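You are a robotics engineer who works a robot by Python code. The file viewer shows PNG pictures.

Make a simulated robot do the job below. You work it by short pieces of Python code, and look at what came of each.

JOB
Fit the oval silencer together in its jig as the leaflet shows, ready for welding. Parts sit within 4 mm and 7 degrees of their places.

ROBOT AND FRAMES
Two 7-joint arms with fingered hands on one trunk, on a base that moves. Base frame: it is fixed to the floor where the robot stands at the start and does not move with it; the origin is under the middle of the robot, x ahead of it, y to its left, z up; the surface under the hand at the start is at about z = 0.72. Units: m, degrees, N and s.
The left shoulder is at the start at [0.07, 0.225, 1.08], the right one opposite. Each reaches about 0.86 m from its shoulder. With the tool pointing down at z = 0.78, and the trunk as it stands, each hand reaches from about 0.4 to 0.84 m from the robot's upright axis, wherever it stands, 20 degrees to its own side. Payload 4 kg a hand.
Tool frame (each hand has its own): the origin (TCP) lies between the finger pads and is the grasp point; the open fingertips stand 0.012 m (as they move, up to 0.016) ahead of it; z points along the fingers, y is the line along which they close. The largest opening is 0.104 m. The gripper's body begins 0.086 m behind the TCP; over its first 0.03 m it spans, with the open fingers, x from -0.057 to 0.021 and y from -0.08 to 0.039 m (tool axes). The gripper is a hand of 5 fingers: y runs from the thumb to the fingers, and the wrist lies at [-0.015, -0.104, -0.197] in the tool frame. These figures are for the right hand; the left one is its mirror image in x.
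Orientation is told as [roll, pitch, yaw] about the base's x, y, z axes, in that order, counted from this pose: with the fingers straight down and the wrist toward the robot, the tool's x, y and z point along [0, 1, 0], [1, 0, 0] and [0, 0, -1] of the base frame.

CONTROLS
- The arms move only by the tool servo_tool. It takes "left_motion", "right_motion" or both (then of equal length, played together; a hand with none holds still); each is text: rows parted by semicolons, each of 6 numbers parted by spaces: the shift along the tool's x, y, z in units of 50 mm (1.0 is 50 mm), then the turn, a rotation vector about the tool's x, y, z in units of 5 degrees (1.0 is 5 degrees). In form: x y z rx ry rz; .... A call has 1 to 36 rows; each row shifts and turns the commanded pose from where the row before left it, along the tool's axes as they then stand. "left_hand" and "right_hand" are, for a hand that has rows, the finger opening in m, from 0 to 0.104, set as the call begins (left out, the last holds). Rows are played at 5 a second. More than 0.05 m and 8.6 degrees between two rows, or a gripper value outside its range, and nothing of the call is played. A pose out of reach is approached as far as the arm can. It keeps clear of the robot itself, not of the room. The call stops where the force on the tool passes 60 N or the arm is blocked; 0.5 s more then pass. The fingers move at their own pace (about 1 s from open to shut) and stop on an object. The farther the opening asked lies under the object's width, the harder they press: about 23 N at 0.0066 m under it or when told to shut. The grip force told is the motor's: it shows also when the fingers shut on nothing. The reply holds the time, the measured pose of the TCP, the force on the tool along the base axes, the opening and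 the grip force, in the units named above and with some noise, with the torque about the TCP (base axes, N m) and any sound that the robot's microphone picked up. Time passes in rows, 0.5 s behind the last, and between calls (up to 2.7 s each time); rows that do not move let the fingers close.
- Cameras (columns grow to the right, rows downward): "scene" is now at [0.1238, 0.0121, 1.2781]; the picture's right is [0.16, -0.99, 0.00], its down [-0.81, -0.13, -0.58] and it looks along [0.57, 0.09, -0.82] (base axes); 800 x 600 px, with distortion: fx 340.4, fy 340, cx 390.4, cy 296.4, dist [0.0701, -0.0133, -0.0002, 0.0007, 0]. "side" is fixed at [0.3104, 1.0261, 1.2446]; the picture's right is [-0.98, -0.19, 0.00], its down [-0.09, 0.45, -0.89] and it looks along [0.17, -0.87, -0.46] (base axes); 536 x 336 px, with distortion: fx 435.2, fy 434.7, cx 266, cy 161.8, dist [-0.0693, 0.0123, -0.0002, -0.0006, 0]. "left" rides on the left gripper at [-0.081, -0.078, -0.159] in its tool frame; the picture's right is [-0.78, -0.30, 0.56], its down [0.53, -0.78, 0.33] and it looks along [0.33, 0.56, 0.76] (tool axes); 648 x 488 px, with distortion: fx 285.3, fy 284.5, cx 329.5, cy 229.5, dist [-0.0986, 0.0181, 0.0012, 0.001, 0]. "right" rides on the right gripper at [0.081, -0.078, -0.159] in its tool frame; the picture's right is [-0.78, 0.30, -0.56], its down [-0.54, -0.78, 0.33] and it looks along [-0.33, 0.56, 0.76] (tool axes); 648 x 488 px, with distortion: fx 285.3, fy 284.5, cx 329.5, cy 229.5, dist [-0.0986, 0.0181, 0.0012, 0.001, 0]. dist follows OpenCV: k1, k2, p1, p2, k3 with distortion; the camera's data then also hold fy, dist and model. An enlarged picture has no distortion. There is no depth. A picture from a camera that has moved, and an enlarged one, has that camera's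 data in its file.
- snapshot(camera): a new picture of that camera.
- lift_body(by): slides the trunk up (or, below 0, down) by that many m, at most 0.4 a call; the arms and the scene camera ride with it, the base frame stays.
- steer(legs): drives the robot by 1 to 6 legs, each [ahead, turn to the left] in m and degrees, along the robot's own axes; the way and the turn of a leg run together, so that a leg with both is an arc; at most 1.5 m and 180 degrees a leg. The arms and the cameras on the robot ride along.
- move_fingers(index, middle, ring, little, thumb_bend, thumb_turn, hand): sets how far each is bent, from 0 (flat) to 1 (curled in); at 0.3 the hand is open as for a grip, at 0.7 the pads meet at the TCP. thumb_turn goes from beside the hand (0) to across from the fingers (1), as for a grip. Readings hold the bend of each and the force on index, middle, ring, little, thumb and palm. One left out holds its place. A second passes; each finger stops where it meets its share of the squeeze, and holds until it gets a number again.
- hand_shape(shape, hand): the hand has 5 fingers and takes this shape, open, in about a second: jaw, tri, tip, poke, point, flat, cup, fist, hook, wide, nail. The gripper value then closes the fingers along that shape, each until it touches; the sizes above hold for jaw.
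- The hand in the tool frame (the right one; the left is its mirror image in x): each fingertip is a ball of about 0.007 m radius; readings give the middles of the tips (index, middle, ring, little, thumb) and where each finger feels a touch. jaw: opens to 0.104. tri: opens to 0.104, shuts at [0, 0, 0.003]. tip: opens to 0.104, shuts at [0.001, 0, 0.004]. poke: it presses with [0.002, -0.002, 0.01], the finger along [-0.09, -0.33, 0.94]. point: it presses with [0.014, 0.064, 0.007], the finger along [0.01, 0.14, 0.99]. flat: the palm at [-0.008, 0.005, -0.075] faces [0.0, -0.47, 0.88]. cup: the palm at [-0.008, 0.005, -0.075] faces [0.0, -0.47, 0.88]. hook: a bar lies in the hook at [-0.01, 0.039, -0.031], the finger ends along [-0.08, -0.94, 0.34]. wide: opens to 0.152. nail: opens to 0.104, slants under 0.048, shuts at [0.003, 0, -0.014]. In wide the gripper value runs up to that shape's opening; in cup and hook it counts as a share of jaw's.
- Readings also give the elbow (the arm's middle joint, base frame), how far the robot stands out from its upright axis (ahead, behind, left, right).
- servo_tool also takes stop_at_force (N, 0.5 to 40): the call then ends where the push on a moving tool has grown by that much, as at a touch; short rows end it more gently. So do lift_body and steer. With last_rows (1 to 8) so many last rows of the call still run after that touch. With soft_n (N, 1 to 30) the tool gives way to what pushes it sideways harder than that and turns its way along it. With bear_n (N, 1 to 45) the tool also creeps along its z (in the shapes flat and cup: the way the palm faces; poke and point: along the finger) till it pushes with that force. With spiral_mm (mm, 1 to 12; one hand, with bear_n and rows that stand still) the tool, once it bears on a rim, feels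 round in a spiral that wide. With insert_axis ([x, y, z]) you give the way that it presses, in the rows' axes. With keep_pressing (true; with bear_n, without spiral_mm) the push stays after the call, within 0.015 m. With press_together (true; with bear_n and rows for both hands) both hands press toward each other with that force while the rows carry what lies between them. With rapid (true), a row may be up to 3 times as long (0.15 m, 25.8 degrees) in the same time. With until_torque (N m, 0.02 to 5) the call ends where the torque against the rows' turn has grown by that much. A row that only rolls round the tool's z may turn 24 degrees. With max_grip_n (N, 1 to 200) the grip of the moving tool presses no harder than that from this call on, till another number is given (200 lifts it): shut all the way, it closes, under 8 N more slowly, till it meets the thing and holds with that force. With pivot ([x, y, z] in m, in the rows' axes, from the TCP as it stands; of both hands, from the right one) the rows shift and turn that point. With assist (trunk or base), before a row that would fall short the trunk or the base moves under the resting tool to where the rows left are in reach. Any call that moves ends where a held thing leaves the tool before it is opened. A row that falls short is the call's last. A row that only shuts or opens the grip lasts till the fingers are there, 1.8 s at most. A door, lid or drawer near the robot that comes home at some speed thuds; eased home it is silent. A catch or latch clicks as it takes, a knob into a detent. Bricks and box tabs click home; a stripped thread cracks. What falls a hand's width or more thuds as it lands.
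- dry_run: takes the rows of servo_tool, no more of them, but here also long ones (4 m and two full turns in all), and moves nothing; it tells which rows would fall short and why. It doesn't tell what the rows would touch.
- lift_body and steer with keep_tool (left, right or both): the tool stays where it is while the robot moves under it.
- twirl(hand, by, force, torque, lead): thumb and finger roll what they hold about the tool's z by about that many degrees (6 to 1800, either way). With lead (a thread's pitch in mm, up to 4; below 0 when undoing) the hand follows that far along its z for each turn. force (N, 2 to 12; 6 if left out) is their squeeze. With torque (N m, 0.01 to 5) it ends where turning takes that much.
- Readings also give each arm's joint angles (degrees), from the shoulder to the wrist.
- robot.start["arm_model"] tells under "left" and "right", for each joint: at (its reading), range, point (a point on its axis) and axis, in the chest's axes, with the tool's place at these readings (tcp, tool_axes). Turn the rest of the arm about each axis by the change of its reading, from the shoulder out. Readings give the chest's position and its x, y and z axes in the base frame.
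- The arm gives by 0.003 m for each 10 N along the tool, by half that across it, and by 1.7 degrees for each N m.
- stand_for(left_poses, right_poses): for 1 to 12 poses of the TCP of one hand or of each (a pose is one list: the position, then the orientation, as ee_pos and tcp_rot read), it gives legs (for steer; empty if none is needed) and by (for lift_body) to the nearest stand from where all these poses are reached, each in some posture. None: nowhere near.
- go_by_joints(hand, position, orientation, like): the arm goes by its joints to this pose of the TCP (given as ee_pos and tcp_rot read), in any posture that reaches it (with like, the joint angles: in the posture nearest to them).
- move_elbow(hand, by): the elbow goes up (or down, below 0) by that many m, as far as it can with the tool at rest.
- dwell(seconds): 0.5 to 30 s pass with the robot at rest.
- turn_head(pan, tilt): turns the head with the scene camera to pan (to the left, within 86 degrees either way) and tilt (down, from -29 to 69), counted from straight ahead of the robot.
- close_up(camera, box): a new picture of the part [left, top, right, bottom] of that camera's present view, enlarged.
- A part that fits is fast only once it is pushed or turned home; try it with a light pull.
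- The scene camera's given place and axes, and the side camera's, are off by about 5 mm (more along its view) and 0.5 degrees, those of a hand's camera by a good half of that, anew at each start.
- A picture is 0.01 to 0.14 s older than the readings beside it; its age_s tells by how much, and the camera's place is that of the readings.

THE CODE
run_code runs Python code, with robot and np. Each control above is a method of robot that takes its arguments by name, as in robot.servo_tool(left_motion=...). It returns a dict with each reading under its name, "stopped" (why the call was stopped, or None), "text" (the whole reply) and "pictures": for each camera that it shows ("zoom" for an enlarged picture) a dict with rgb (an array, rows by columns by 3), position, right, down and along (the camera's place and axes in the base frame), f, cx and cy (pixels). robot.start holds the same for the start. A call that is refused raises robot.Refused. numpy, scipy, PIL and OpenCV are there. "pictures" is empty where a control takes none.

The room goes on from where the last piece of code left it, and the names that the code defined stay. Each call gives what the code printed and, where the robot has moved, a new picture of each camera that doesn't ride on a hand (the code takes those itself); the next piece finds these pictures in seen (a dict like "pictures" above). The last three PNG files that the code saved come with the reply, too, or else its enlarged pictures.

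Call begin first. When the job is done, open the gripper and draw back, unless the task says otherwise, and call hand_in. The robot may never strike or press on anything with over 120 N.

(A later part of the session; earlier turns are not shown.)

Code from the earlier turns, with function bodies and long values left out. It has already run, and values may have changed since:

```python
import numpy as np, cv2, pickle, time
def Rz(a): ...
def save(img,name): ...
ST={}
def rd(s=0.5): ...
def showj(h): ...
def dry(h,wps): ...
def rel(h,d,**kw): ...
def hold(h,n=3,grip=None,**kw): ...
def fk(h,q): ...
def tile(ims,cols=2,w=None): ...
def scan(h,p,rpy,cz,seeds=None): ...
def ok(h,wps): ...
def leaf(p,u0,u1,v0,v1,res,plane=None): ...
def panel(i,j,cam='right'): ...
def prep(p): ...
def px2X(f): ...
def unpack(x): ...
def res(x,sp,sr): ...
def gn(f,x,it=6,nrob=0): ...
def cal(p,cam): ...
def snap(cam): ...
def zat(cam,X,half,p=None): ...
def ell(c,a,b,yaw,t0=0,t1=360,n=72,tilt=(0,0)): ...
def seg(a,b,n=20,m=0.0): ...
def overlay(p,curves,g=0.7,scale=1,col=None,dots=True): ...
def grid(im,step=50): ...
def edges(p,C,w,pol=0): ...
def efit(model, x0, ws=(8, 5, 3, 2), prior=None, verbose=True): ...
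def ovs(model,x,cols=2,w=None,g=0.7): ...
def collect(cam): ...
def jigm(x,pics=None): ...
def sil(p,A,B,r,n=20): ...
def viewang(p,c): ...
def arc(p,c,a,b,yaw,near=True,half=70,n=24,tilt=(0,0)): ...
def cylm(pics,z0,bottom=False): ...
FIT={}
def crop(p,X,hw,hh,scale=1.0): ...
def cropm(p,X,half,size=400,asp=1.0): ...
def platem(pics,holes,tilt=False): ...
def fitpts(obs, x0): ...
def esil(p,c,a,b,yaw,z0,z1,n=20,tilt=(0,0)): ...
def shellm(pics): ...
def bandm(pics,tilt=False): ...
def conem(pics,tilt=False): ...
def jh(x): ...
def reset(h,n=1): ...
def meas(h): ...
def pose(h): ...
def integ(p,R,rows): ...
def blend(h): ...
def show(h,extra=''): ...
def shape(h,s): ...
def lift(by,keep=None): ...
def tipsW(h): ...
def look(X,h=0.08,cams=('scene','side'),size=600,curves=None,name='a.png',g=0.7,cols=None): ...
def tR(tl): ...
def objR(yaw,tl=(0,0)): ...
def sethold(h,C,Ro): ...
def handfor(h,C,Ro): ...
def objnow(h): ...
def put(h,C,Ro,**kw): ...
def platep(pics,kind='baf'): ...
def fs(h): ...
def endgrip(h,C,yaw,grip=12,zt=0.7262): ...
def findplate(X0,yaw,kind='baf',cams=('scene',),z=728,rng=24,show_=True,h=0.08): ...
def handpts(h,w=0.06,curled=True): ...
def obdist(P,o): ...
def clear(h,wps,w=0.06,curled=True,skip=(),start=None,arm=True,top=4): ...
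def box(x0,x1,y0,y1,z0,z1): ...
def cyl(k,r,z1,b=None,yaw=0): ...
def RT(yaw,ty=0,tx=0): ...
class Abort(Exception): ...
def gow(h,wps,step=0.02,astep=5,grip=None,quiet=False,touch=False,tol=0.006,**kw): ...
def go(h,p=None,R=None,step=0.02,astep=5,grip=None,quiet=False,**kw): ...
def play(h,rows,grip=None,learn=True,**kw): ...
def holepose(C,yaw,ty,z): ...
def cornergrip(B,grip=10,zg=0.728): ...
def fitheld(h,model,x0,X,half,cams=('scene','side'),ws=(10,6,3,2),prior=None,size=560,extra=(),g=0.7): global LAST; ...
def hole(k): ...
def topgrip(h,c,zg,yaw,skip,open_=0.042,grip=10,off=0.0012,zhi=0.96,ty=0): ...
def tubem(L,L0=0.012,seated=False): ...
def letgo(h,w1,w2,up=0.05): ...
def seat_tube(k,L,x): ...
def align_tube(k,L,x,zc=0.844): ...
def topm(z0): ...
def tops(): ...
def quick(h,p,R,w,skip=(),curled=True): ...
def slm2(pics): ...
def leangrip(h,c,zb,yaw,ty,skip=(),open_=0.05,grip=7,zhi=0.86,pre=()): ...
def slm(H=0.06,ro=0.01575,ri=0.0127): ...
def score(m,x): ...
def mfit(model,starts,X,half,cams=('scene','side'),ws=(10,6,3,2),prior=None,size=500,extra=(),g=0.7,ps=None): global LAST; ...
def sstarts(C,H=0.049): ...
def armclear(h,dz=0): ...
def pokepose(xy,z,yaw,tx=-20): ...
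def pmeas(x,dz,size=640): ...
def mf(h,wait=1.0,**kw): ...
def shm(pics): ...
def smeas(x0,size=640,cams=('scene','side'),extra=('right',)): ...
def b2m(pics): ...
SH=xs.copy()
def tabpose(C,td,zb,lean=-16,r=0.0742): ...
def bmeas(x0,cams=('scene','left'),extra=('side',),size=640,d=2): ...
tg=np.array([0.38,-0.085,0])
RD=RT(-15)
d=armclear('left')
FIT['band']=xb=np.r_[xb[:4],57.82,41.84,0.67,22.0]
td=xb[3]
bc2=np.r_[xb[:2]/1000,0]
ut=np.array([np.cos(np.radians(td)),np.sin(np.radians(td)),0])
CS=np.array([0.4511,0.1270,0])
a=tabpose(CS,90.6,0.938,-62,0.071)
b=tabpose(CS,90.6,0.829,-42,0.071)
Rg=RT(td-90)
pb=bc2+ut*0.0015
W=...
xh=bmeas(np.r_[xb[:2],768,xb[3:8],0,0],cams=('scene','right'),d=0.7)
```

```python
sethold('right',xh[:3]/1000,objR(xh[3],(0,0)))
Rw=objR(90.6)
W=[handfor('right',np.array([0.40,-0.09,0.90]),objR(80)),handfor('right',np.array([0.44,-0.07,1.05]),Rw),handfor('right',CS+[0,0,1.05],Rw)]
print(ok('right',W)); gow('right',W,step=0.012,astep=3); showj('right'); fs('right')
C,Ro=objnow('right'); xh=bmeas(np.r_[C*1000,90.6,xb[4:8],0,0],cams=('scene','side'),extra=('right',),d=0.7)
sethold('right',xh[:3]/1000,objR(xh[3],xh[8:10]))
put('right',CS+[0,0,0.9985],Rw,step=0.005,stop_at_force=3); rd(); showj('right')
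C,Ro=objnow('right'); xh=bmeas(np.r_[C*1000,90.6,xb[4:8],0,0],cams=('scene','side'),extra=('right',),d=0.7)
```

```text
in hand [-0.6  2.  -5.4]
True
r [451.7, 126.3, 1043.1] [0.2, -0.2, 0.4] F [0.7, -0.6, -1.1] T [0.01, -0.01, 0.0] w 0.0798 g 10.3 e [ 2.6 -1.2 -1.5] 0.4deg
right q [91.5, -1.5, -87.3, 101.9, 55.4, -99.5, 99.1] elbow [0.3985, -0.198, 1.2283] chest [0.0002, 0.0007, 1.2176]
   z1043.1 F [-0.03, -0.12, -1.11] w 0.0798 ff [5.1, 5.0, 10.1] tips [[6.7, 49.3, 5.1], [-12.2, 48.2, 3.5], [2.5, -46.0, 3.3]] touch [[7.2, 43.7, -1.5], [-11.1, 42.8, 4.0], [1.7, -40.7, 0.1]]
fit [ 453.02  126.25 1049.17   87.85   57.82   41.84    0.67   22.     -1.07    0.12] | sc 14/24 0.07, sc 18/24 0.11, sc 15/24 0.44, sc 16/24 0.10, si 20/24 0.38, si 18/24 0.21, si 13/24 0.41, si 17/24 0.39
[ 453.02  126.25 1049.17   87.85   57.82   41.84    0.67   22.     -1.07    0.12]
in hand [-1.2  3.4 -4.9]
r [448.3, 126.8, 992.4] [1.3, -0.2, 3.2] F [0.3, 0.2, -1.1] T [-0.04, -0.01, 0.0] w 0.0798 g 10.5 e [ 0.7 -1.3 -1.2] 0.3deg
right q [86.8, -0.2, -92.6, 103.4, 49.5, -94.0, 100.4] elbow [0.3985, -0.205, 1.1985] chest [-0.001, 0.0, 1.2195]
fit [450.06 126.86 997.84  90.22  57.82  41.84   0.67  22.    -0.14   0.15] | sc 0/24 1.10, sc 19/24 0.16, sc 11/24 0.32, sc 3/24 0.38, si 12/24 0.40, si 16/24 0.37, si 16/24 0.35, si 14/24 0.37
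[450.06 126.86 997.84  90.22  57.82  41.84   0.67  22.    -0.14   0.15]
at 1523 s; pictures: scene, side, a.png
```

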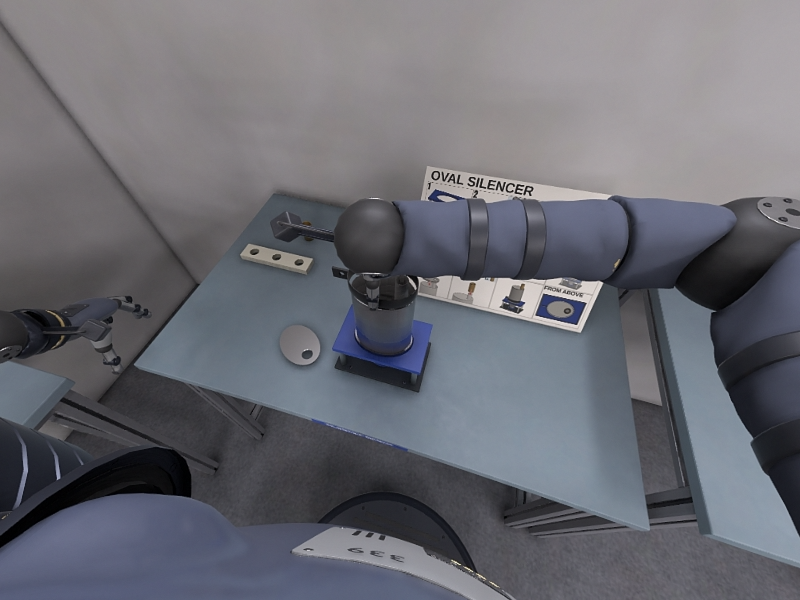

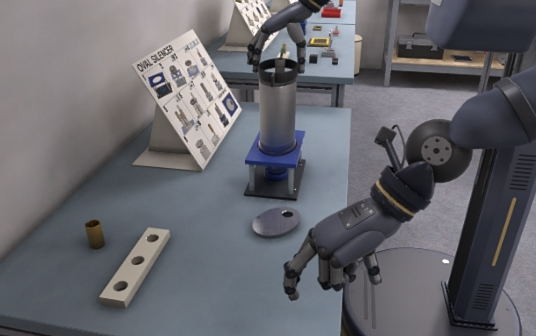

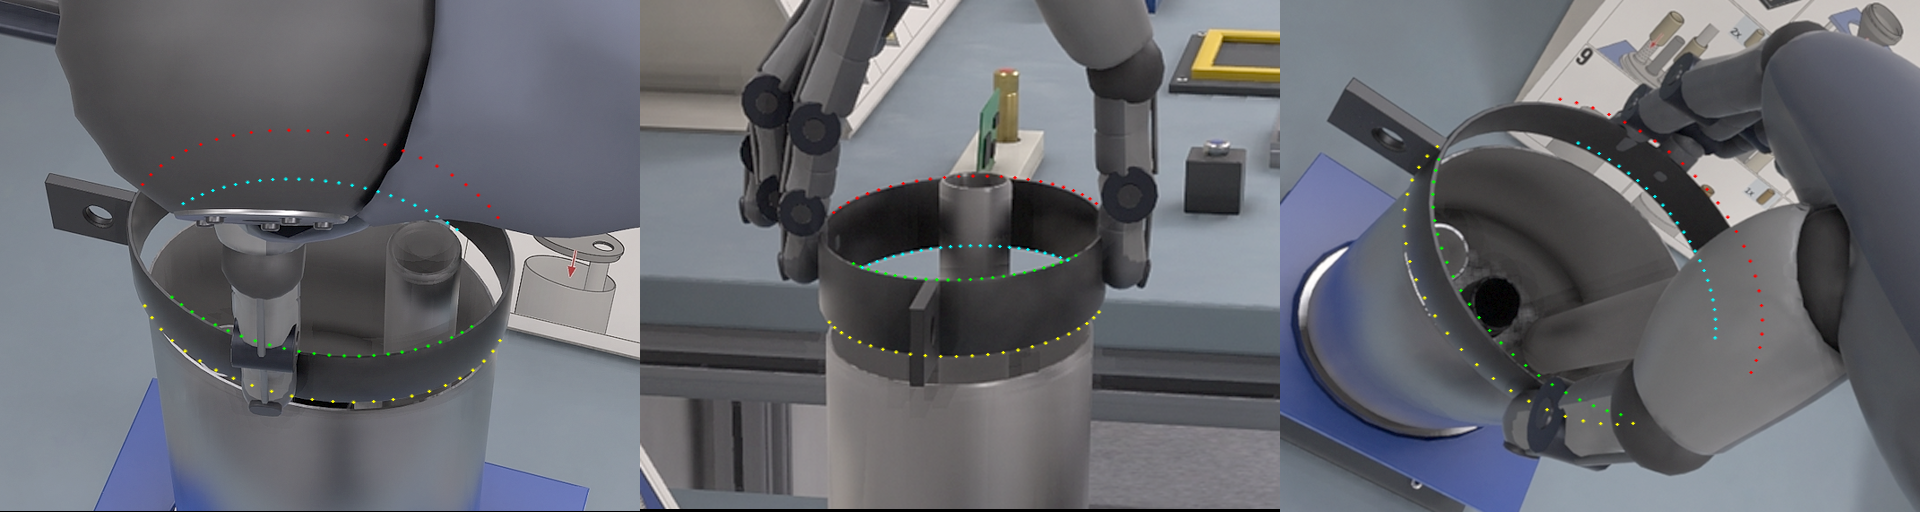

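```python
p,R=pose('right')
go('right',p+[0.001,0.0001,-0.005],Rz(0.3)@R,step=0.002,learn=False)
xh=bmeas(xh+[1,0.1,-5,0.3,0,0,0,0,0,0],cams=('scene','side'),extra=('right',),d=0.4)
d=np.r_[(CS[:2]*1000-xh[:2])/1000,0]; print(d)
if np.abs(d).max()>0.0004: rel('right',d,step=0.001,learn=False)
z0=ST['right_ee_pos'][2]
r=rel('right',[0,0,-0.018],step=0.001,learn=False,stop_at_force=2,touch=True); rd(); fs('right')
xh=bmeas(xh+np.r_[d[:2]*1000,(ST['right_ee_pos'][2]-z0)*1000,np.zeros(7)],cams=('scene','side'),extra=('right',),d=0.4)
```

```text
r [449.8, 128.0, 988.0] [1.1, 0.0, 3.6] F [-1.0, 0.4, -2.1] T [-0.03, 0.0, -0.01] w 0.0798 g 10.3 e [ 1.1 -0.1 -0.5] 0.2deg
fit [450.93 126.94 993.73  91.22  57.82  41.84   0.67  22.    -0.13   0.12] | sc 0/24 -1.00, sc 16/24 0.07, sc 11/24 0.37, sc 1/24 0.20, si 12/24 0.54, si 9/24 0.66, si 16/24 0.27, si 16/24 0.31
[450.93 126.94 993.73  91.22  57.82  41.84   0.67  22.    -0.13   0.12]
[0.0002 0.0001 0.    ]
r [448.8, 126.6, 970.5] [1.1, 0.0, 3.6] F [0.4, -0.4, -0.9] T [-0.03, 0.01, 0.03] w 0.0797 g 9.5 e [ 0.1 -1.5  0. ] 0.2deg
   z970.5 F [-0.14, 0.3, -1.12] w 0.0797 ff [5.1, 5.0, 10.1] tips [[6.7, 49.3, 5.1], [-12.2, 48.2, 3.5], [2.5, -46.0, 3.3]] touch [[7.1, 44.6, -0.1], [-10.4, 43.5, 3.7], [1.8, -40.6, -0.4]]
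fit [450.71 126.97 975.15  91.93  57.82  41.84   0.67  22.    -0.14   0.18] | sc 0/24 -1.00, sc 15/24 0.11, sc 19/24 0.10, sc 0/24 -1.00, si 18/24 0.07, si 12/24 0.77, si 16/24 0.51, si 0/24 -1.00
[450.71 126.97 975.15  91.93  57.82  41.84   0.67  22.    -0.14   0.18]
at 1529 s; pictures: scene, side, a.png
```

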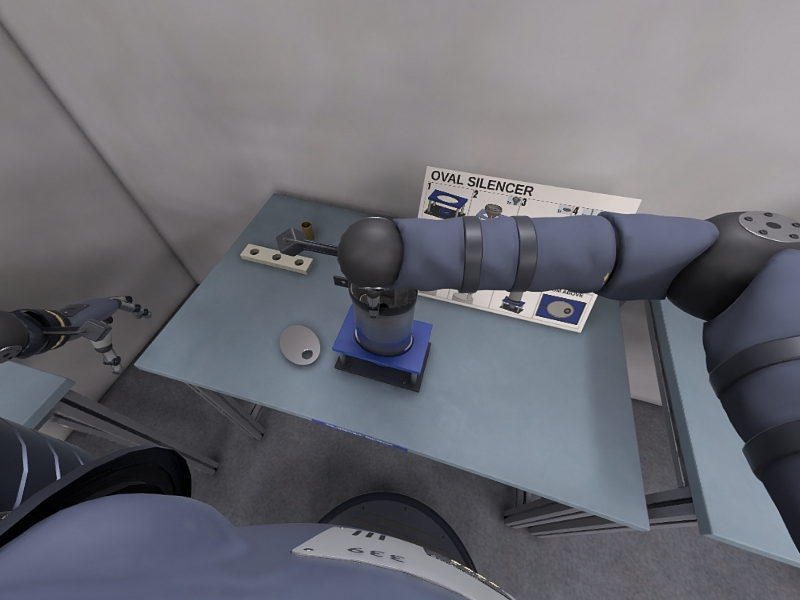

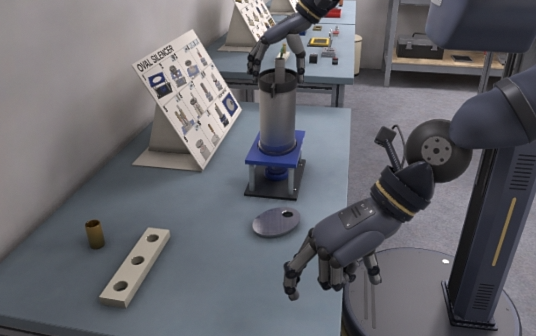

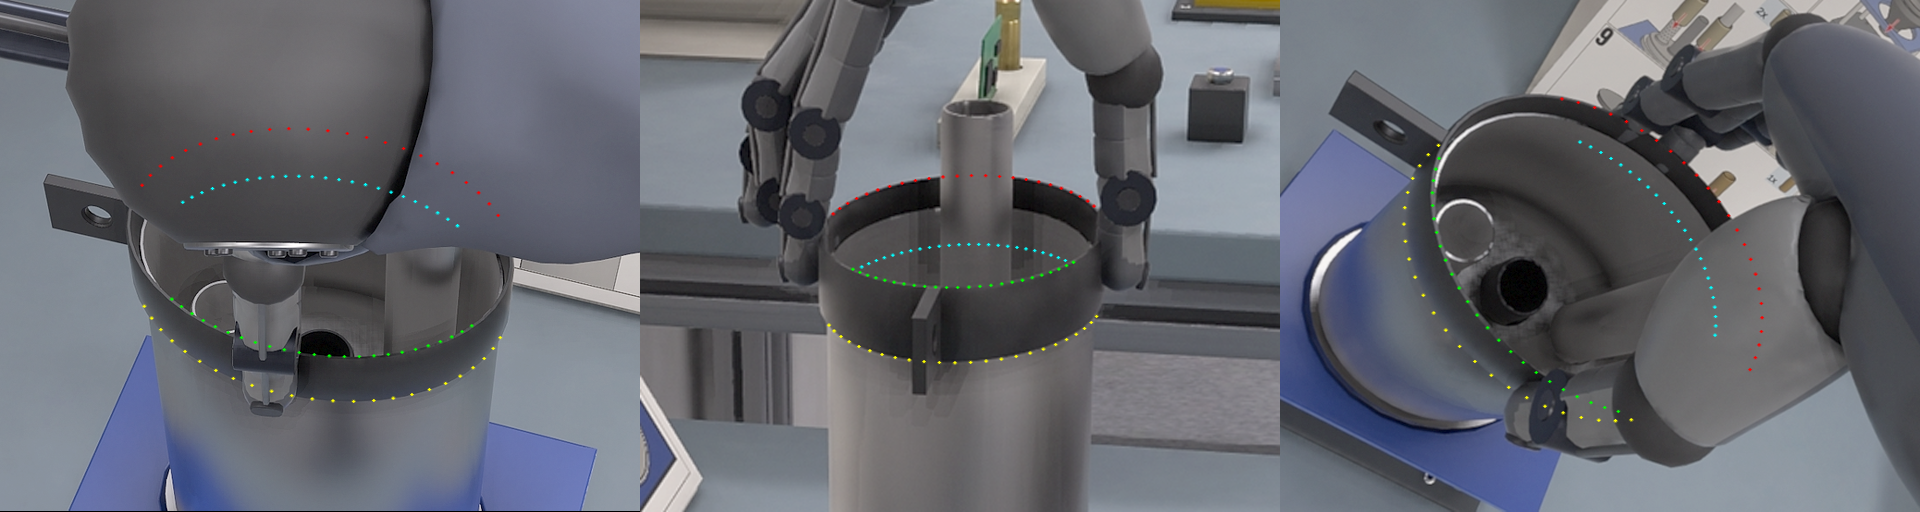

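```python
z0=ST['right_ee_pos'][2]
p,R=pose('right')
r=go('right',p+[0.0002,0,-0.024],Rz(-0.5)@R,step=0.0015,learn=False,stop_at_force=2,touch=True); rd(); fs('right'); print(ST['right_finger forces'])
def bandon(pics):  # band on the shell: top centre, yaw, tilts ; near-side edges and the tab
    def m(x):
        C=x[:3]/1000; tl=x[4:6]; Rm=tR(tl)@Rz(x[3]); u=Rm[:,2]; M=[]
        for p in pics:
            M+=[(p,arc(p,C,0.0572,0.0412,x[3],True,60,tilt=tl)),(p,arc(p,C-u*0.022,0.0578,0.0418,x[3],True,70,tilt=tl))]
            s=np.sign(Rm[:,1]@(np.array(p['position'])-C-Rm[:,0]*0.07)); P=lambda a,b,c: C+Rm@np.array([a,b,c])
            M+=[(p,seg(P(0.062,-s*0.002,0),P(0.085,-s*0.002,0),12)),(p,seg(P(0.062,s*0.002,-0.022),P(0.085,s*0.002,-0.022),12))]
            M+=[(p,seg(P(0.086,s*0.002,-0.002),P(0.086,s*0.002,-0.020),12))]
        return M
    return m
def bon(x0,cams=('scene','side'),extra=(),size=640):
    x0=np.array(x0,float)
    x=mfit(bandon,[x0+[0,0,c,0,0,0] for c in (0,-2,2)],x0[:3]/1000+[0,0.025,-0.01],0.08,cams=cams,extra=extra,size=size,ws=(8,5,3,2))
    Hh=x[:3]+tR(x[4:6])@Rz(x[3])@[70,0,-11]; print(np.round(x,2),'hole',np.round(Hh,1)); return x,Hh
xo,Hh=bon(np.r_[451,127,xh[2]+(ST['right_ee_pos'][2]-z0)*1000,91,0,0],extra=('right',))
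```

```text
r [448.3, 129.0, 945.8] [1.1, -0.2, 2.9] F [0.9, 0.0, -2.0] T [0.04, 0.01, -0.03] w 0.0798 g 10.4 e [-0.6  0.9 -0.6] 0.3deg
   z945.7 F [1.28, 0.24, -0.44] w 0.0797 ff [6.0, 5.2, 9.9] tips [[6.7, 49.3, 5.1], [-12.2, 48.2, 3.5], [2.2, -45.8, 2.7]] touch [[6.9, 43.7, -1.1], [-11.9, 43.3, 4.2], [1.7, -41.0, 0.2]]
[6.0, 5.2, 0.1, 0.1, 9.9, 0.0]
fit [450.89 127.93 951.79  90.36  -1.27   0.89] | sc 13/24 0.24, sc 20/24 0.12, sc 0/12 1.13, sc 12/12 0.08, sc 12/12 0.05, si 22/24 0.12, si 18/24 0.09, si 9/12 0.20, si 1/12 0.53, si 11/12 0.27
[450.89 127.93 951.79  90.36  -1.27   0.89] hole [450.3 197.7 939.2]
at 1533 s; pictures: scene, side, a.png
```

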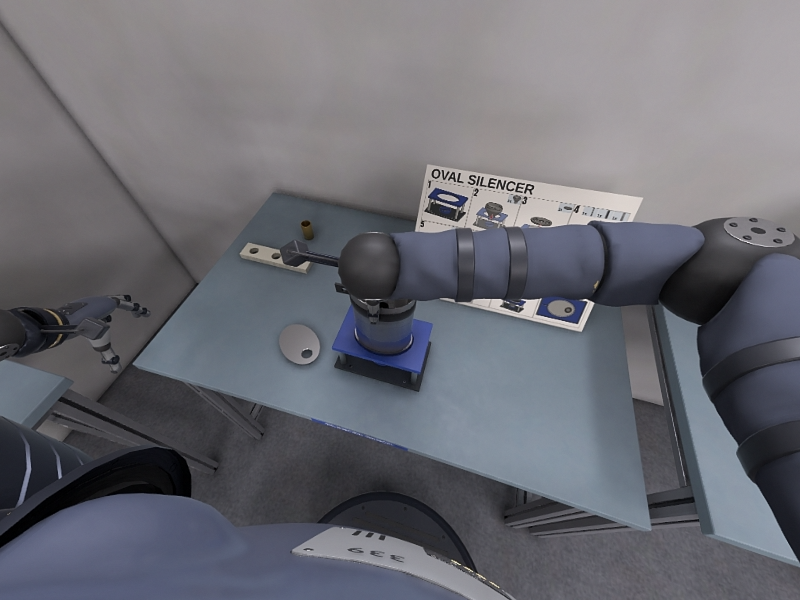

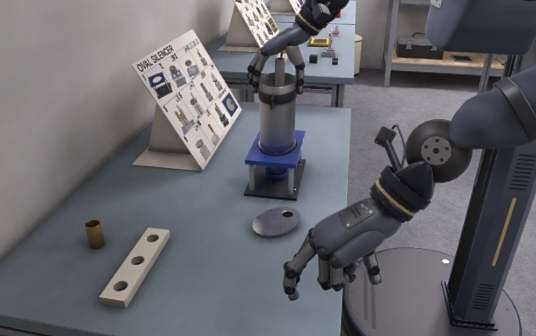

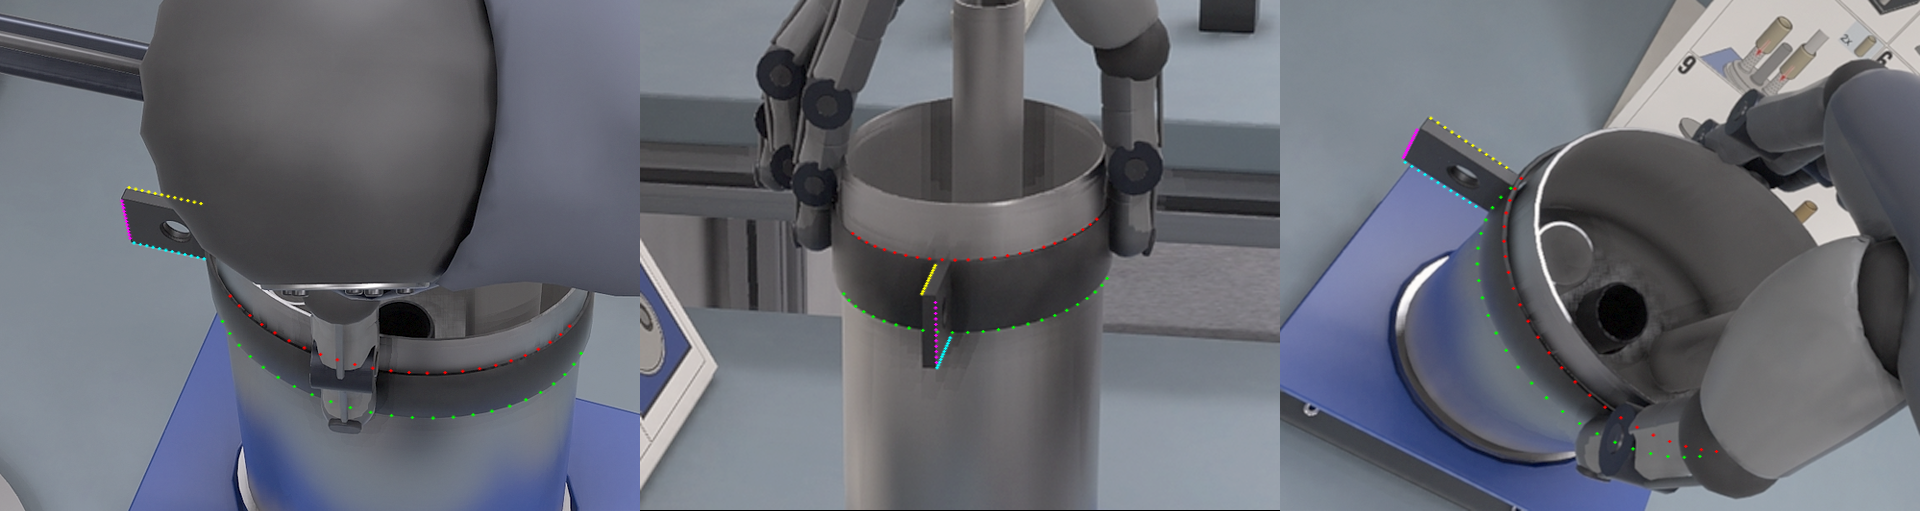

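```python
rel('right',[0.0007,-0.0003,0],step=0.001,learn=False); rd(); fs('right')
shape('left','tip'); hold('left',4,grip=0.03,max_grip_n=4)
Ra=RT(0.5,-62); Pb=np.array([0.4505,0.2072,0.939]); pa=Pb-Ra[:,2]*0.0035
W=[(np.array([0.42,0.45,0.95]),RT(5,-30)),(pa+[0,0.10,0.0],Ra),(pa,Ra)]
print(ok('left',W)); clear('left',W,w=0.03,top=4)
gow('left',W[:2],step=0.015); showj('left'); armclear('left')
go('left',pa+[0,0.035,0],Ra,step=0.006,stop_at_force=3); showj('left')
print(np.round(tipsW('left')[[0,4]]*1000,1))
ps=look(Pb+[0,0.01,0],0.06,cams=('scene','side','left'))
```

```text
r [448.7, 128.6, 945.4] [1.1, -0.1, 3.1] F [1.7, 1.2, 0.1] T [-0.03, 0.01, 0.0] w 0.0797 g 10.4 e [-0.9  0.8 -1. ] 0.1deg
   z945.3 F [0.14, 1.01, -0.72] w 0.0797 ff [5.6, 4.9, 10.3] tips [[6.7, 49.3, 5.1], [-12.2, 48.2, 3.5], [3.2, -46.1, 2.7]] touch [[6.9, 44.2, -1.2], [-12.1, 43.5, 4.0], [1.7, -40.6, 0.0]]
True
clear: shell 33mm(hand@32/33), jig 99mm(hand@32/33), cone 103mm(hand@32/33), tL 107mm(hand@32/33)
l [449.7, 311.3, 942.5] [-62.1, -0.2, 0.4] F [-0.8, -0.3, 0.2] T [-0.01, 0.04, 0.05] w 0.0326 g 0.1 e [-0.8  1.   1.9] 0.2deg
left q [-3.9, 85.9, -28.8, 103.2, -3.2, 29.4, 138.1] elbow [0.084, 0.5546, 1.1801] chest [-0.0, 0.0005, 1.2152]
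arm [('table', 252), ('shell', 272)]
l [451.9, 247.6, 940.0] [-61.9, -0.2, 0.4] F [-0.5, 0.2, -0.1] T [0.02, 0.0, -0.01] w 0.0326 g 0.1 e [ 1.4  2.3 -0.6] 0.2deg
left q [6.0, 80.9, -36.9, 111.5, -17.5, 17.9, 150.4] elbow [0.0925, 0.5506, 1.1517] chest [-0.0, 0.0004, 1.2152]
[[473.2 242.6 938.6]
 [427.9 242.5 939.7]]
at 1548 s; pictures: scene, side, a.png
```

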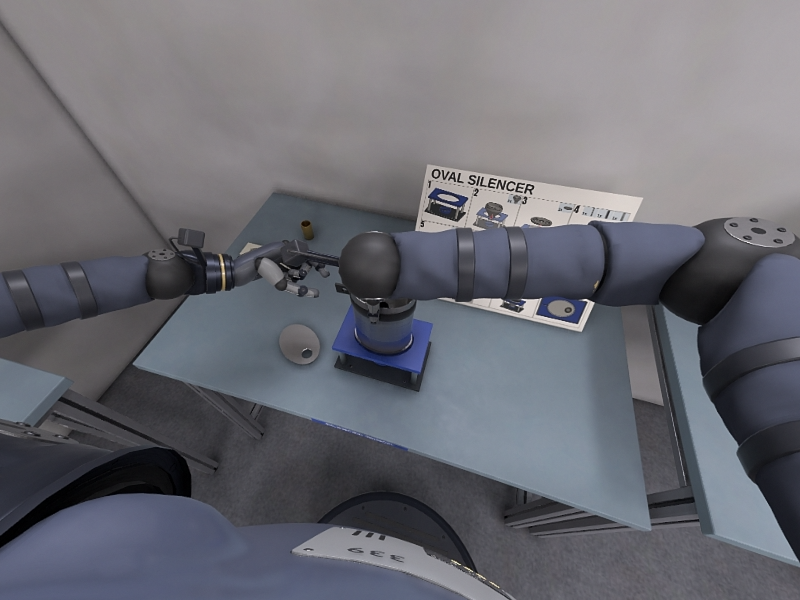

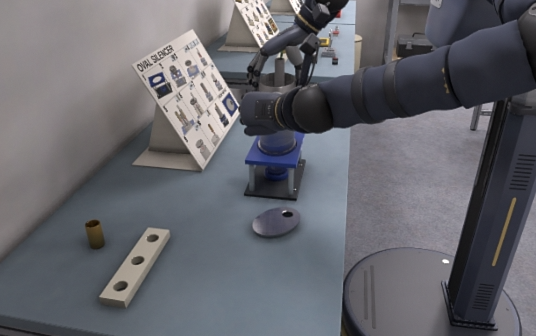

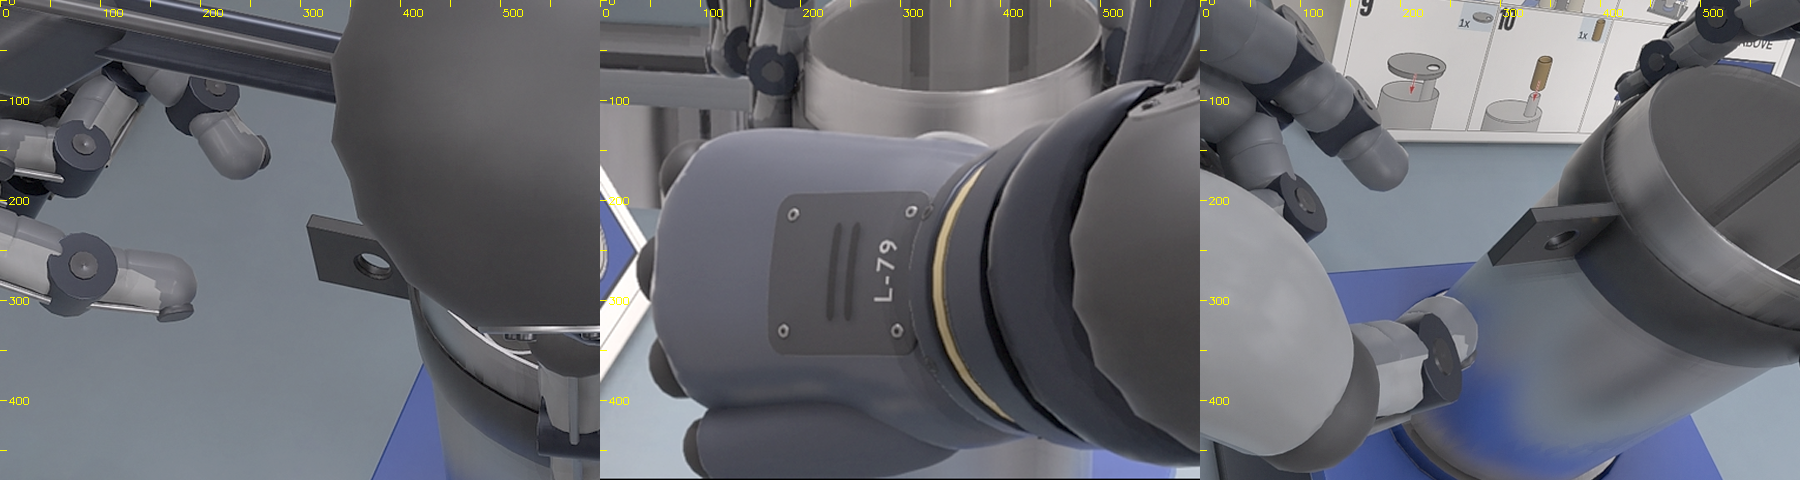

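```python
print(robot.start['arm_model']['left'].keys() if isinstance(robot.start['arm_model']['left'],dict) else '')
am=robot.start['arm_model']['left']; print([j['range'] for j in am['joints']] if 'joints' in am else am)
def tp(z,lean,y=0.2072): R=RT(0.5,-lean); return np.array([0.4505,y,z])-R[:,2]*0.0035,R
for l in (62,50,42):
    W=[tp(0.939,62),tp(0.90,(62+l)/2),tp(0.8275,l)]
    print(l,dry('left',W).split('\n')[0][:250]); clear('left',W,w=0.004,top=3)
```

```text
dict_keys(['at', 'range', 'point', 'axis', 'slides', 'tcp', 'tool_axes'])
{'at': [28.24, 80.24, 9.17, 115.97, 81.44, -94.46, 24.12], 'range': [[-66.0, 170.0], [-23.0, 147.0], [-147.0, 147.0], [2.0, 144.0], [-164.0, 164.0], [-115.0, 115.0], [-172.0, 172.0]], 'point': [[0.0698, 0.1548, 0.0001], [0.0698, 0.2248, 0.0001], [0.0778, 0.3224, -0.0146], [0.1122, 0.5506, -0.037], [0.188, 0.5281, 0.0261], [0.3313, 0.4422, 0.1547], [0.3645, 0.4422, 0.1108]], 'axis': [[0.0, -1.0, -0.0002], [0.8809, -0.0001, 0.4734], [-0.0802, -0.9856, 0.1491], [0.601, -0.1672, -0.7816], [-0.6798, 0.4074, -0.6099], [-0.3262, -0.9127, -0.2461], [-0.602, -0.0001, 0.7985]], 'slides': [False, False, False, False, False, False, False], 'tcp': [0.4358, 0.4273, -0.0425], 'tool_axes': [[-0.0002, 1.0, 0.0001], [1.0, 0.0002, 0.0002], [0.0002, 0.0001, -1.0]]}
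62 every row is in reach
clear: jig 8mm(hand@11/12), cone 29mm(hand@11/12), shell 29mm(hand@3/12)
50 every row is in reach
clear: jig 12mm(hand@11/12), shell 25mm(hand@11/12), cone 26mm(hand@11/12)
42 every row is in reach
clear: jig 15mm(hand@11/12), shell 23mm(hand@11/12), cone 25mm(hand@11/12)
at 1548 s; pictures: scene, side
```

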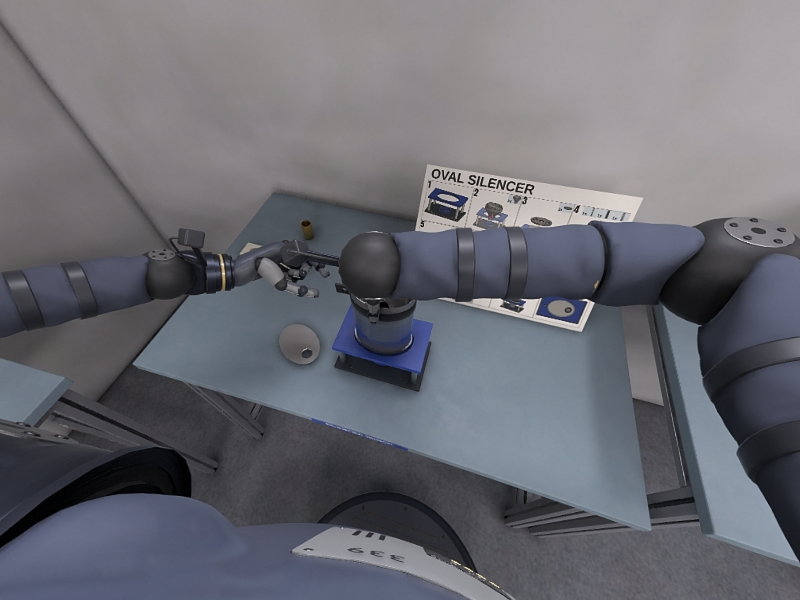

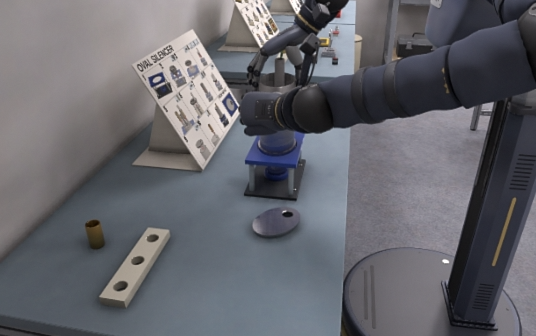

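```python
for z,l in ((0.939,55),(0.915,52),(0.89,50),(0.865,48),(0.84,46)):
    go('left',*tp(z,l,0.2422),step=0.004,astep=1.5,stop_at_force=4); showj('left')
for z,l in ((0.89,50),(0.939,55)):
    go('left',*tp(z,l,0.2422),step=0.006,astep=1.5,stop_at_force=4); showj('left')
fs('right')
```

```text
l [450.0, 247.1, 940.7] [-55.3, 0.0, 1.0] F [0.6, 0.0, 0.5] T [-0.01, 0.02, 0.02] w 0.0326 g 0.1 e [-0.5  2.  -0.3] 0.6deg
left q [18.2, 84.1, -48.5, 115.4, -35.0, 12.6, 167.1] elbow [0.0985, 0.5506, 1.1705] chest [0.0001, 0.0004, 1.2152]
l [451.4, 246.3, 917.1] [-52.2, 0.1, 0.9] F [-0.3, 0.3, 0.5] T [0.02, -0.02, -0.02] w 0.0326 g 0.1 e [ 0.9  1.3 -0.1] 0.5deg
left q [29.0, 82.6, -61.6, 114.2, -42.4, 10.3, 171.3] elbow [0.106, 0.5507, 1.1708] chest [0.0005, 0.0011, 1.2164]
l [452.2, 245.9, 892.1] [-50.2, -0.2, 0.8] F [0.4, -0.4, 0.5] T [-0.01, -0.01, 0.0] w 0.0326 g 0.1 e [ 1.7  1.  -0.1] 0.4deg
left q [39.8, 81.0, -75.9, 112.2, -33.8, 7.6, 160.4] elbow [0.1188, 0.5483, 1.1641] chest [0.0, -0.0005, 1.2178]
l [452.2, 244.6, 867.9] [-48.3, 0.2, 0.7] F [-0.4, 0.0, 0.5] T [0.0, 0.0, -0.03] w 0.0326 g 0.0 e [ 1.7 -0.2  0.6] 0.4deg
left q [44.3, 79.0, -83.0, 110.4, -29.5, 5.6, 154.2] elbow [0.126, 0.5462, 1.1603] chest [-0.0, 0.001, 1.2153]
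l [452.7, 245.0, 841.9] [-46.2, -0.2, 0.6] F [-0.3, -0.6, 0.2] T [0.03, 0.02, 0.02] w 0.0326 g 0.1 e [ 2.2  0.3 -0.5] 0.3deg
left q [40.4, 76.7, -81.3, 108.2, -29.5, 4.0, 150.8] elbow [0.1329, 0.5435, 1.1477] chest [-0.0, 0.001, 1.2153]
l [451.9, 246.1, 891.2] [-50.0, -0.2, 0.6] F [0.1, 1.0, 0.3] T [-0.02, -0.01, 0.0] w 0.0326 g 0.1 e [ 1.4  1.2 -1. ] 0.2deg
left q [47.5, 81.4, -84.2, 112.7, -27.9, 6.7, 155.1] elbow [0.1242, 0.5469, 1.17] chest [-0.0, 0.001, 1.2153]
l [451.4, 245.3, 940.8] [-54.8, -0.1, 0.6] F [-0.2, -0.5, 0.5] T [-0.01, 0.03, -0.01] w 0.0326 g 0.0 e [ 0.9  0.2 -0.2] 0.2deg
left q [49.0, 85.4, -80.8, 115.5, -23.4, 11.1, 156.7] elbow [0.1055, 0.5512, 1.1879] chest [-0.0, 0.001, 1.2153]
   z945.5 F [0.22, 0.89, -0.45] w 0.0798 ff [6.0, 5.0, 10.1] tips [[6.7, 49.3, 5.1], [-12.2, 48.2, 3.5], [3.2, -46.1, 2.7]] touch [[6.9, 44.2, 0.1], [-11.7, 43.4, 4.3], [1.6, -39.8, 0.3]]
at 1564 s; pictures: scene, side
```

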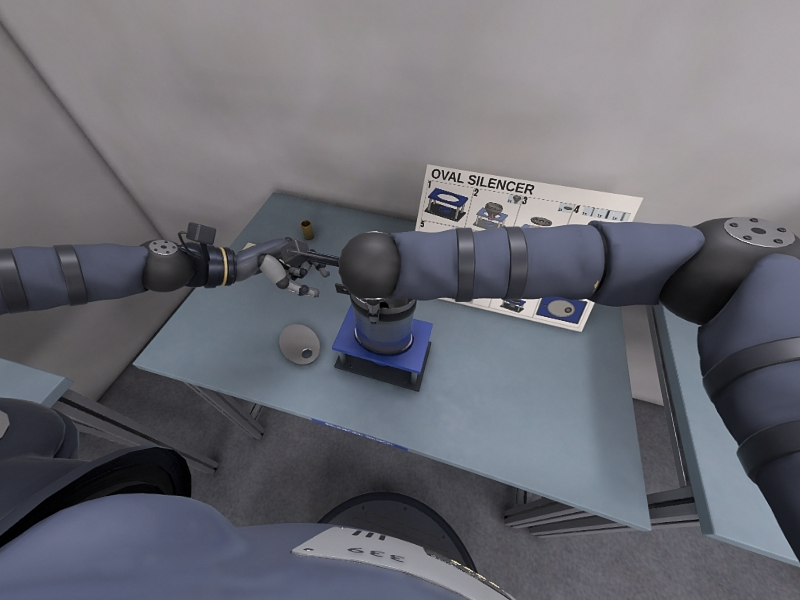

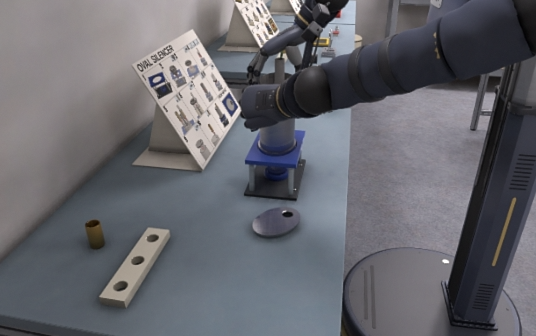

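```python
print(dry('left',[tp(0.939,58),tp(0.89,54),tp(0.8275,50)]).split('\n')[0][:200])
go('left',*tp(0.939,58,0.2422),step=0.004,astep=1.5,stop_at_force=4,quiet=True)
go('left',*tp(0.939,58),step=0.003,astep=1.5,stop_at_force=3); showj('left')
hold('left',4,grip=0.016)
tw=tipsW('left')[[0,4]]; print(np.round(tw*1000,1))
ps=[zat(c,Pb,0.04) for c in ('scene','left','right')]
xo,Hh=bon(xo,cams=('scene',),extra=('left','right'))
cc=[cropm(q,Pb,0.04,600,0.8) for q in ps]
def ball(p,C,r=0.007):
    d=np.array(C)-p['position']; d/=np.linalg.norm(d); a=np.cross(d,[0,0,1.]); a/=np.linalg.norm(a); b=np.cross(d,a); t=np.linspace(0,2*np.pi,24)
    return C+r*(np.outer(np.cos(t),a)+np.outer(np.sin(t),b))
save(tile([overlay(q,[ball(q,tw[0]),ball(q,tw[1])],0.7) for q in cc],3),'b.png')
```

```text
every row is in reach
l [451.9, 210.5, 940.7] [-57.9, 0.2, 0.7] F [0.0, 0.2, -0.4] T [-0.01, -0.01, 0.03] w 0.0326 g 0.0 e [ 1.4  0.3 -0.2] 0.3deg
left q [49.0, 81.7, -82.0, 117.4, -18.2, 6.8, 152.9] elbow [0.1229, 0.5479, 1.1748] chest [0.0001, 0.001, 1.2153]
[[465.9 207.7 938.8]
 [434.6 207.6 938.5]]
fit [451.2  127.63 952.05  90.89  -2.5    0.48] | sc 19/24 0.17, sc 18/24 0.19, sc 6/12 0.30, sc 9/12 0.19, sc 8/12 0.07
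[451.2  127.63 952.05  90.89  -2.5    0.48] hole [450.  197.1 938. ]
at 1571 s; pictures: scene, side, a.png, b.png
```

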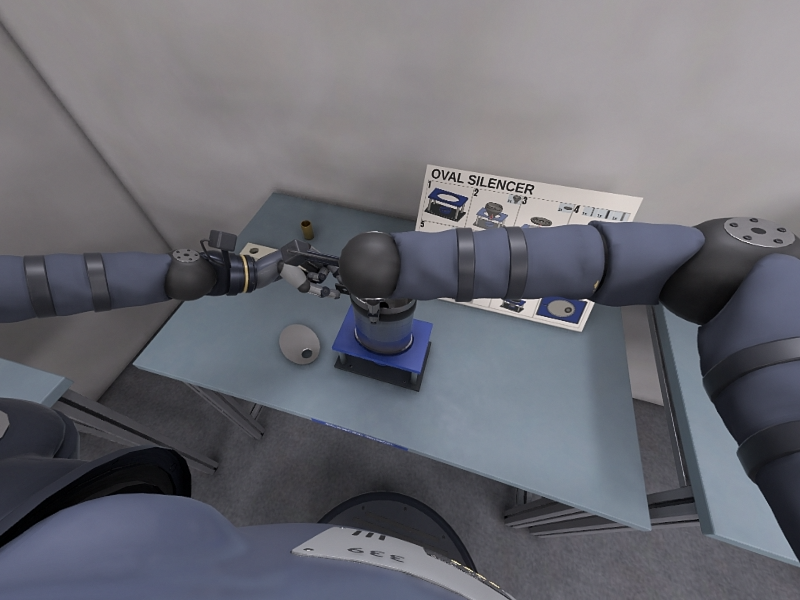

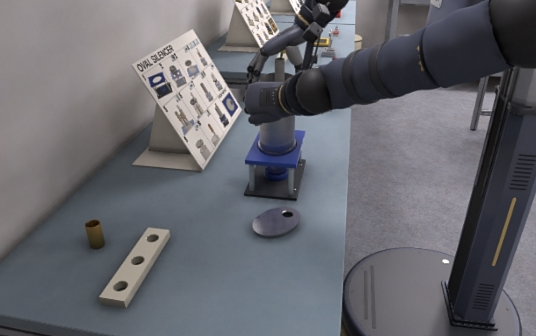

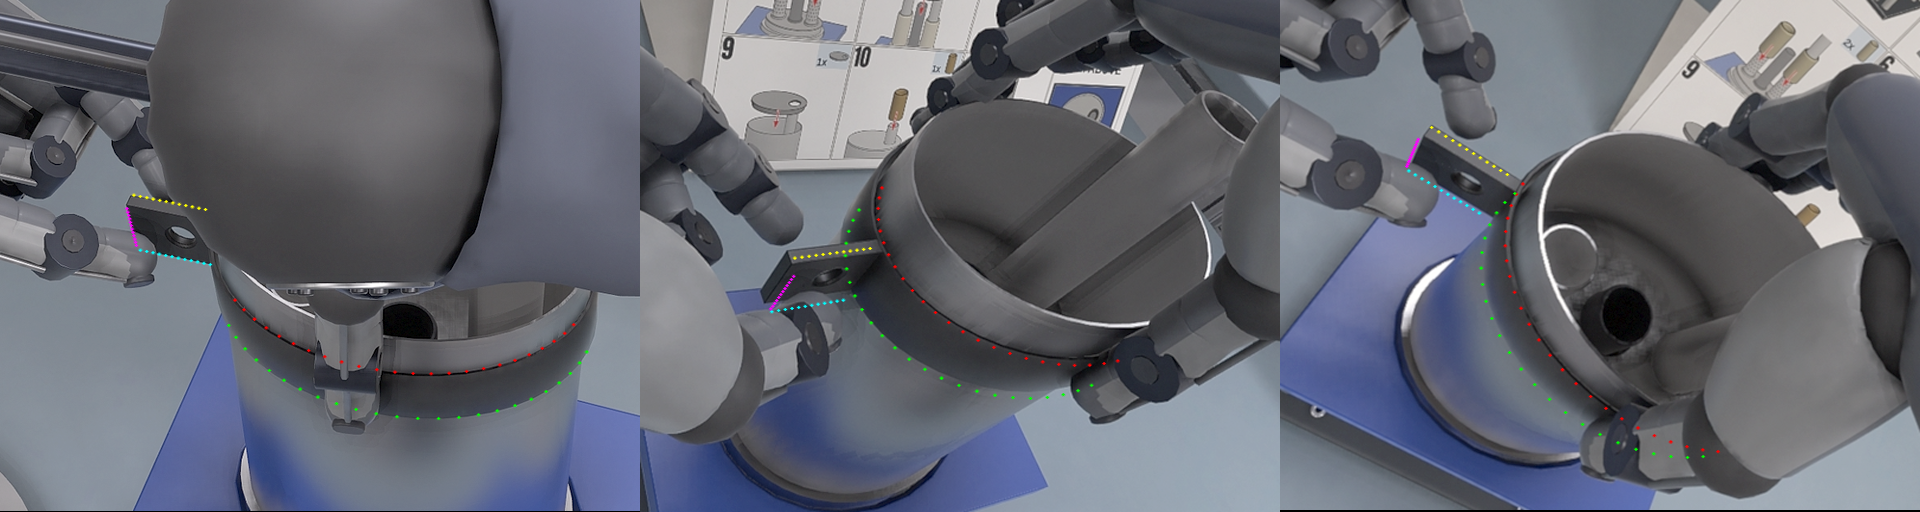

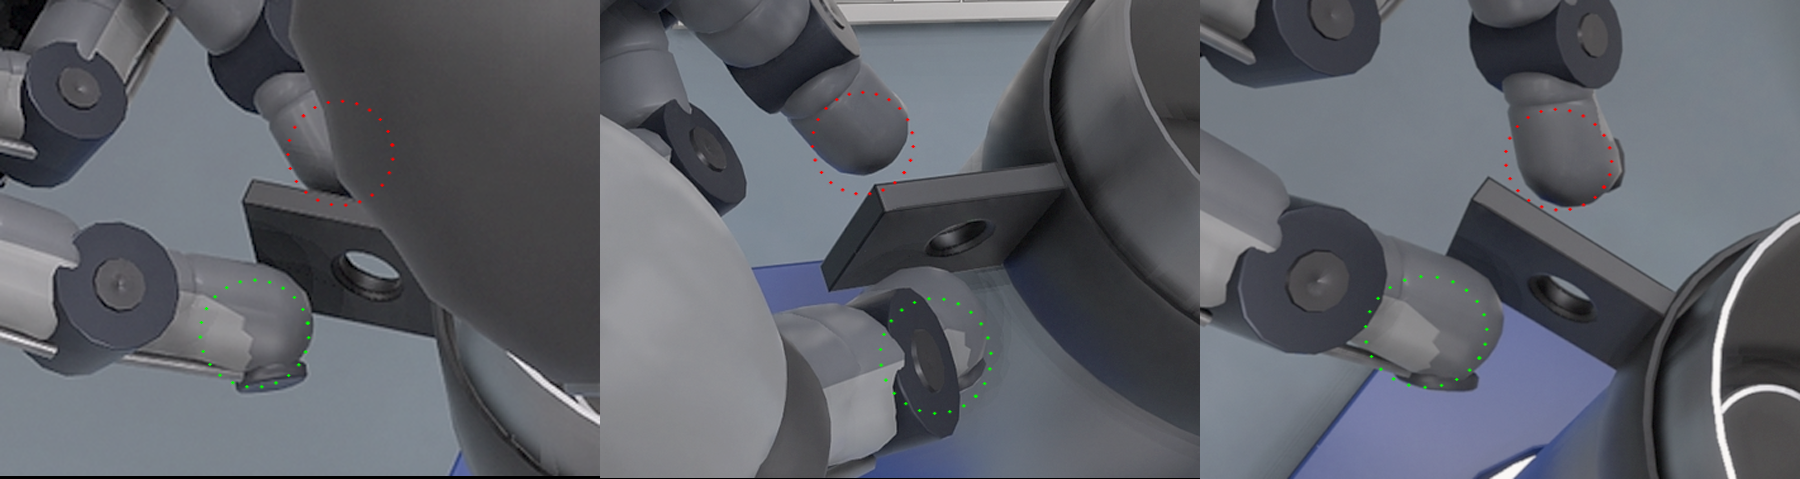

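```python
rel('left',[-0.0007,-0.001,0],step=0.001,learn=False)
hold('left',4,grip=0.008,max_grip_n=5); rd(); fs('left'); fs('right')
hold('left',6,grip=0.002,max_grip_n=5); rd(1); fs('left'); fs('right'); rd(2); fs('left'); print(ST['left_grip_force'])
ps=[zat(c,Pb,0.04) for c in ('scene','left','right')]
save(tile([overlay(cropm(q,Pb,0.04,600,0.8),[],0.7) for q in ps],3),'b.png')
```

```text
l [450.2, 210.1, 939.6] [-57.9, 0.2, 0.7] F [0.0, 0.0, -0.4] T [0.04, -0.02, 0.01] w 0.0176 g 0.1 e [ 0.3  0.9 -1.2] 0.3deg
   z939.8 F [-0.11, 0.41, 0.33] w 0.0072 ff [0.7, 0.0, 1.0] tips [[-1.0, 8.1, 2.9], [7.9, -2.6, -54.6], [-0.8, -9.4, 1.4]] touch [[-0.7, 1.6, 2.3], None, [-0.6, -1.1, 2.4]]
   z945.5 F [1.16, 0.51, -1.19] w 0.0798 ff [6.0, 4.8, 10.2] tips [[6.7, 49.3, 5.1], [-12.2, 48.2, 3.5], [3.2, -46.1, 2.7]] touch [[7.2, 44.0, 0.7], [-12.3, 42.8, 3.6], [0.9, -41.2, -0.1]]
   z939.8 F [-0.48, 0.68, -0.15] w 0.0053 ff [3.2, 0.0, 3.7] tips [[-2.1, 7.4, 3.1], [8.3, -2.5, -56.7], [0.7, -7.1, 2.1]] touch [[-2.4, 2.8, 2.7], None, [0.1, -0.8, 1.9]]
   z945.5 F [1.07, 0.42, -0.83] w 0.0798 ff [6.2, 4.9, 10.1] tips [[6.7, 49.3, 5.1], [-12.2, 48.2, 3.5], [3.2, -46.1, 2.7]] touch [[6.7, 44.2, 0.3], [-11.3, 42.5, 4.1], [2.2, -40.9, -0.4]]
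   z939.8 F [-0.56, 0.52, 0.12] w 0.0053 ff [3.0, 0.0, 3.6] tips [[-2.1, 7.4, 3.1], [8.3, -2.5, -56.7], [0.7, -7.1, 2.1]] touch [[-1.5, 3.7, 3.4], None, [-0.1, -1.2, 1.8]]
4.8
at 1579 s; pictures: scene, side, b.png
```

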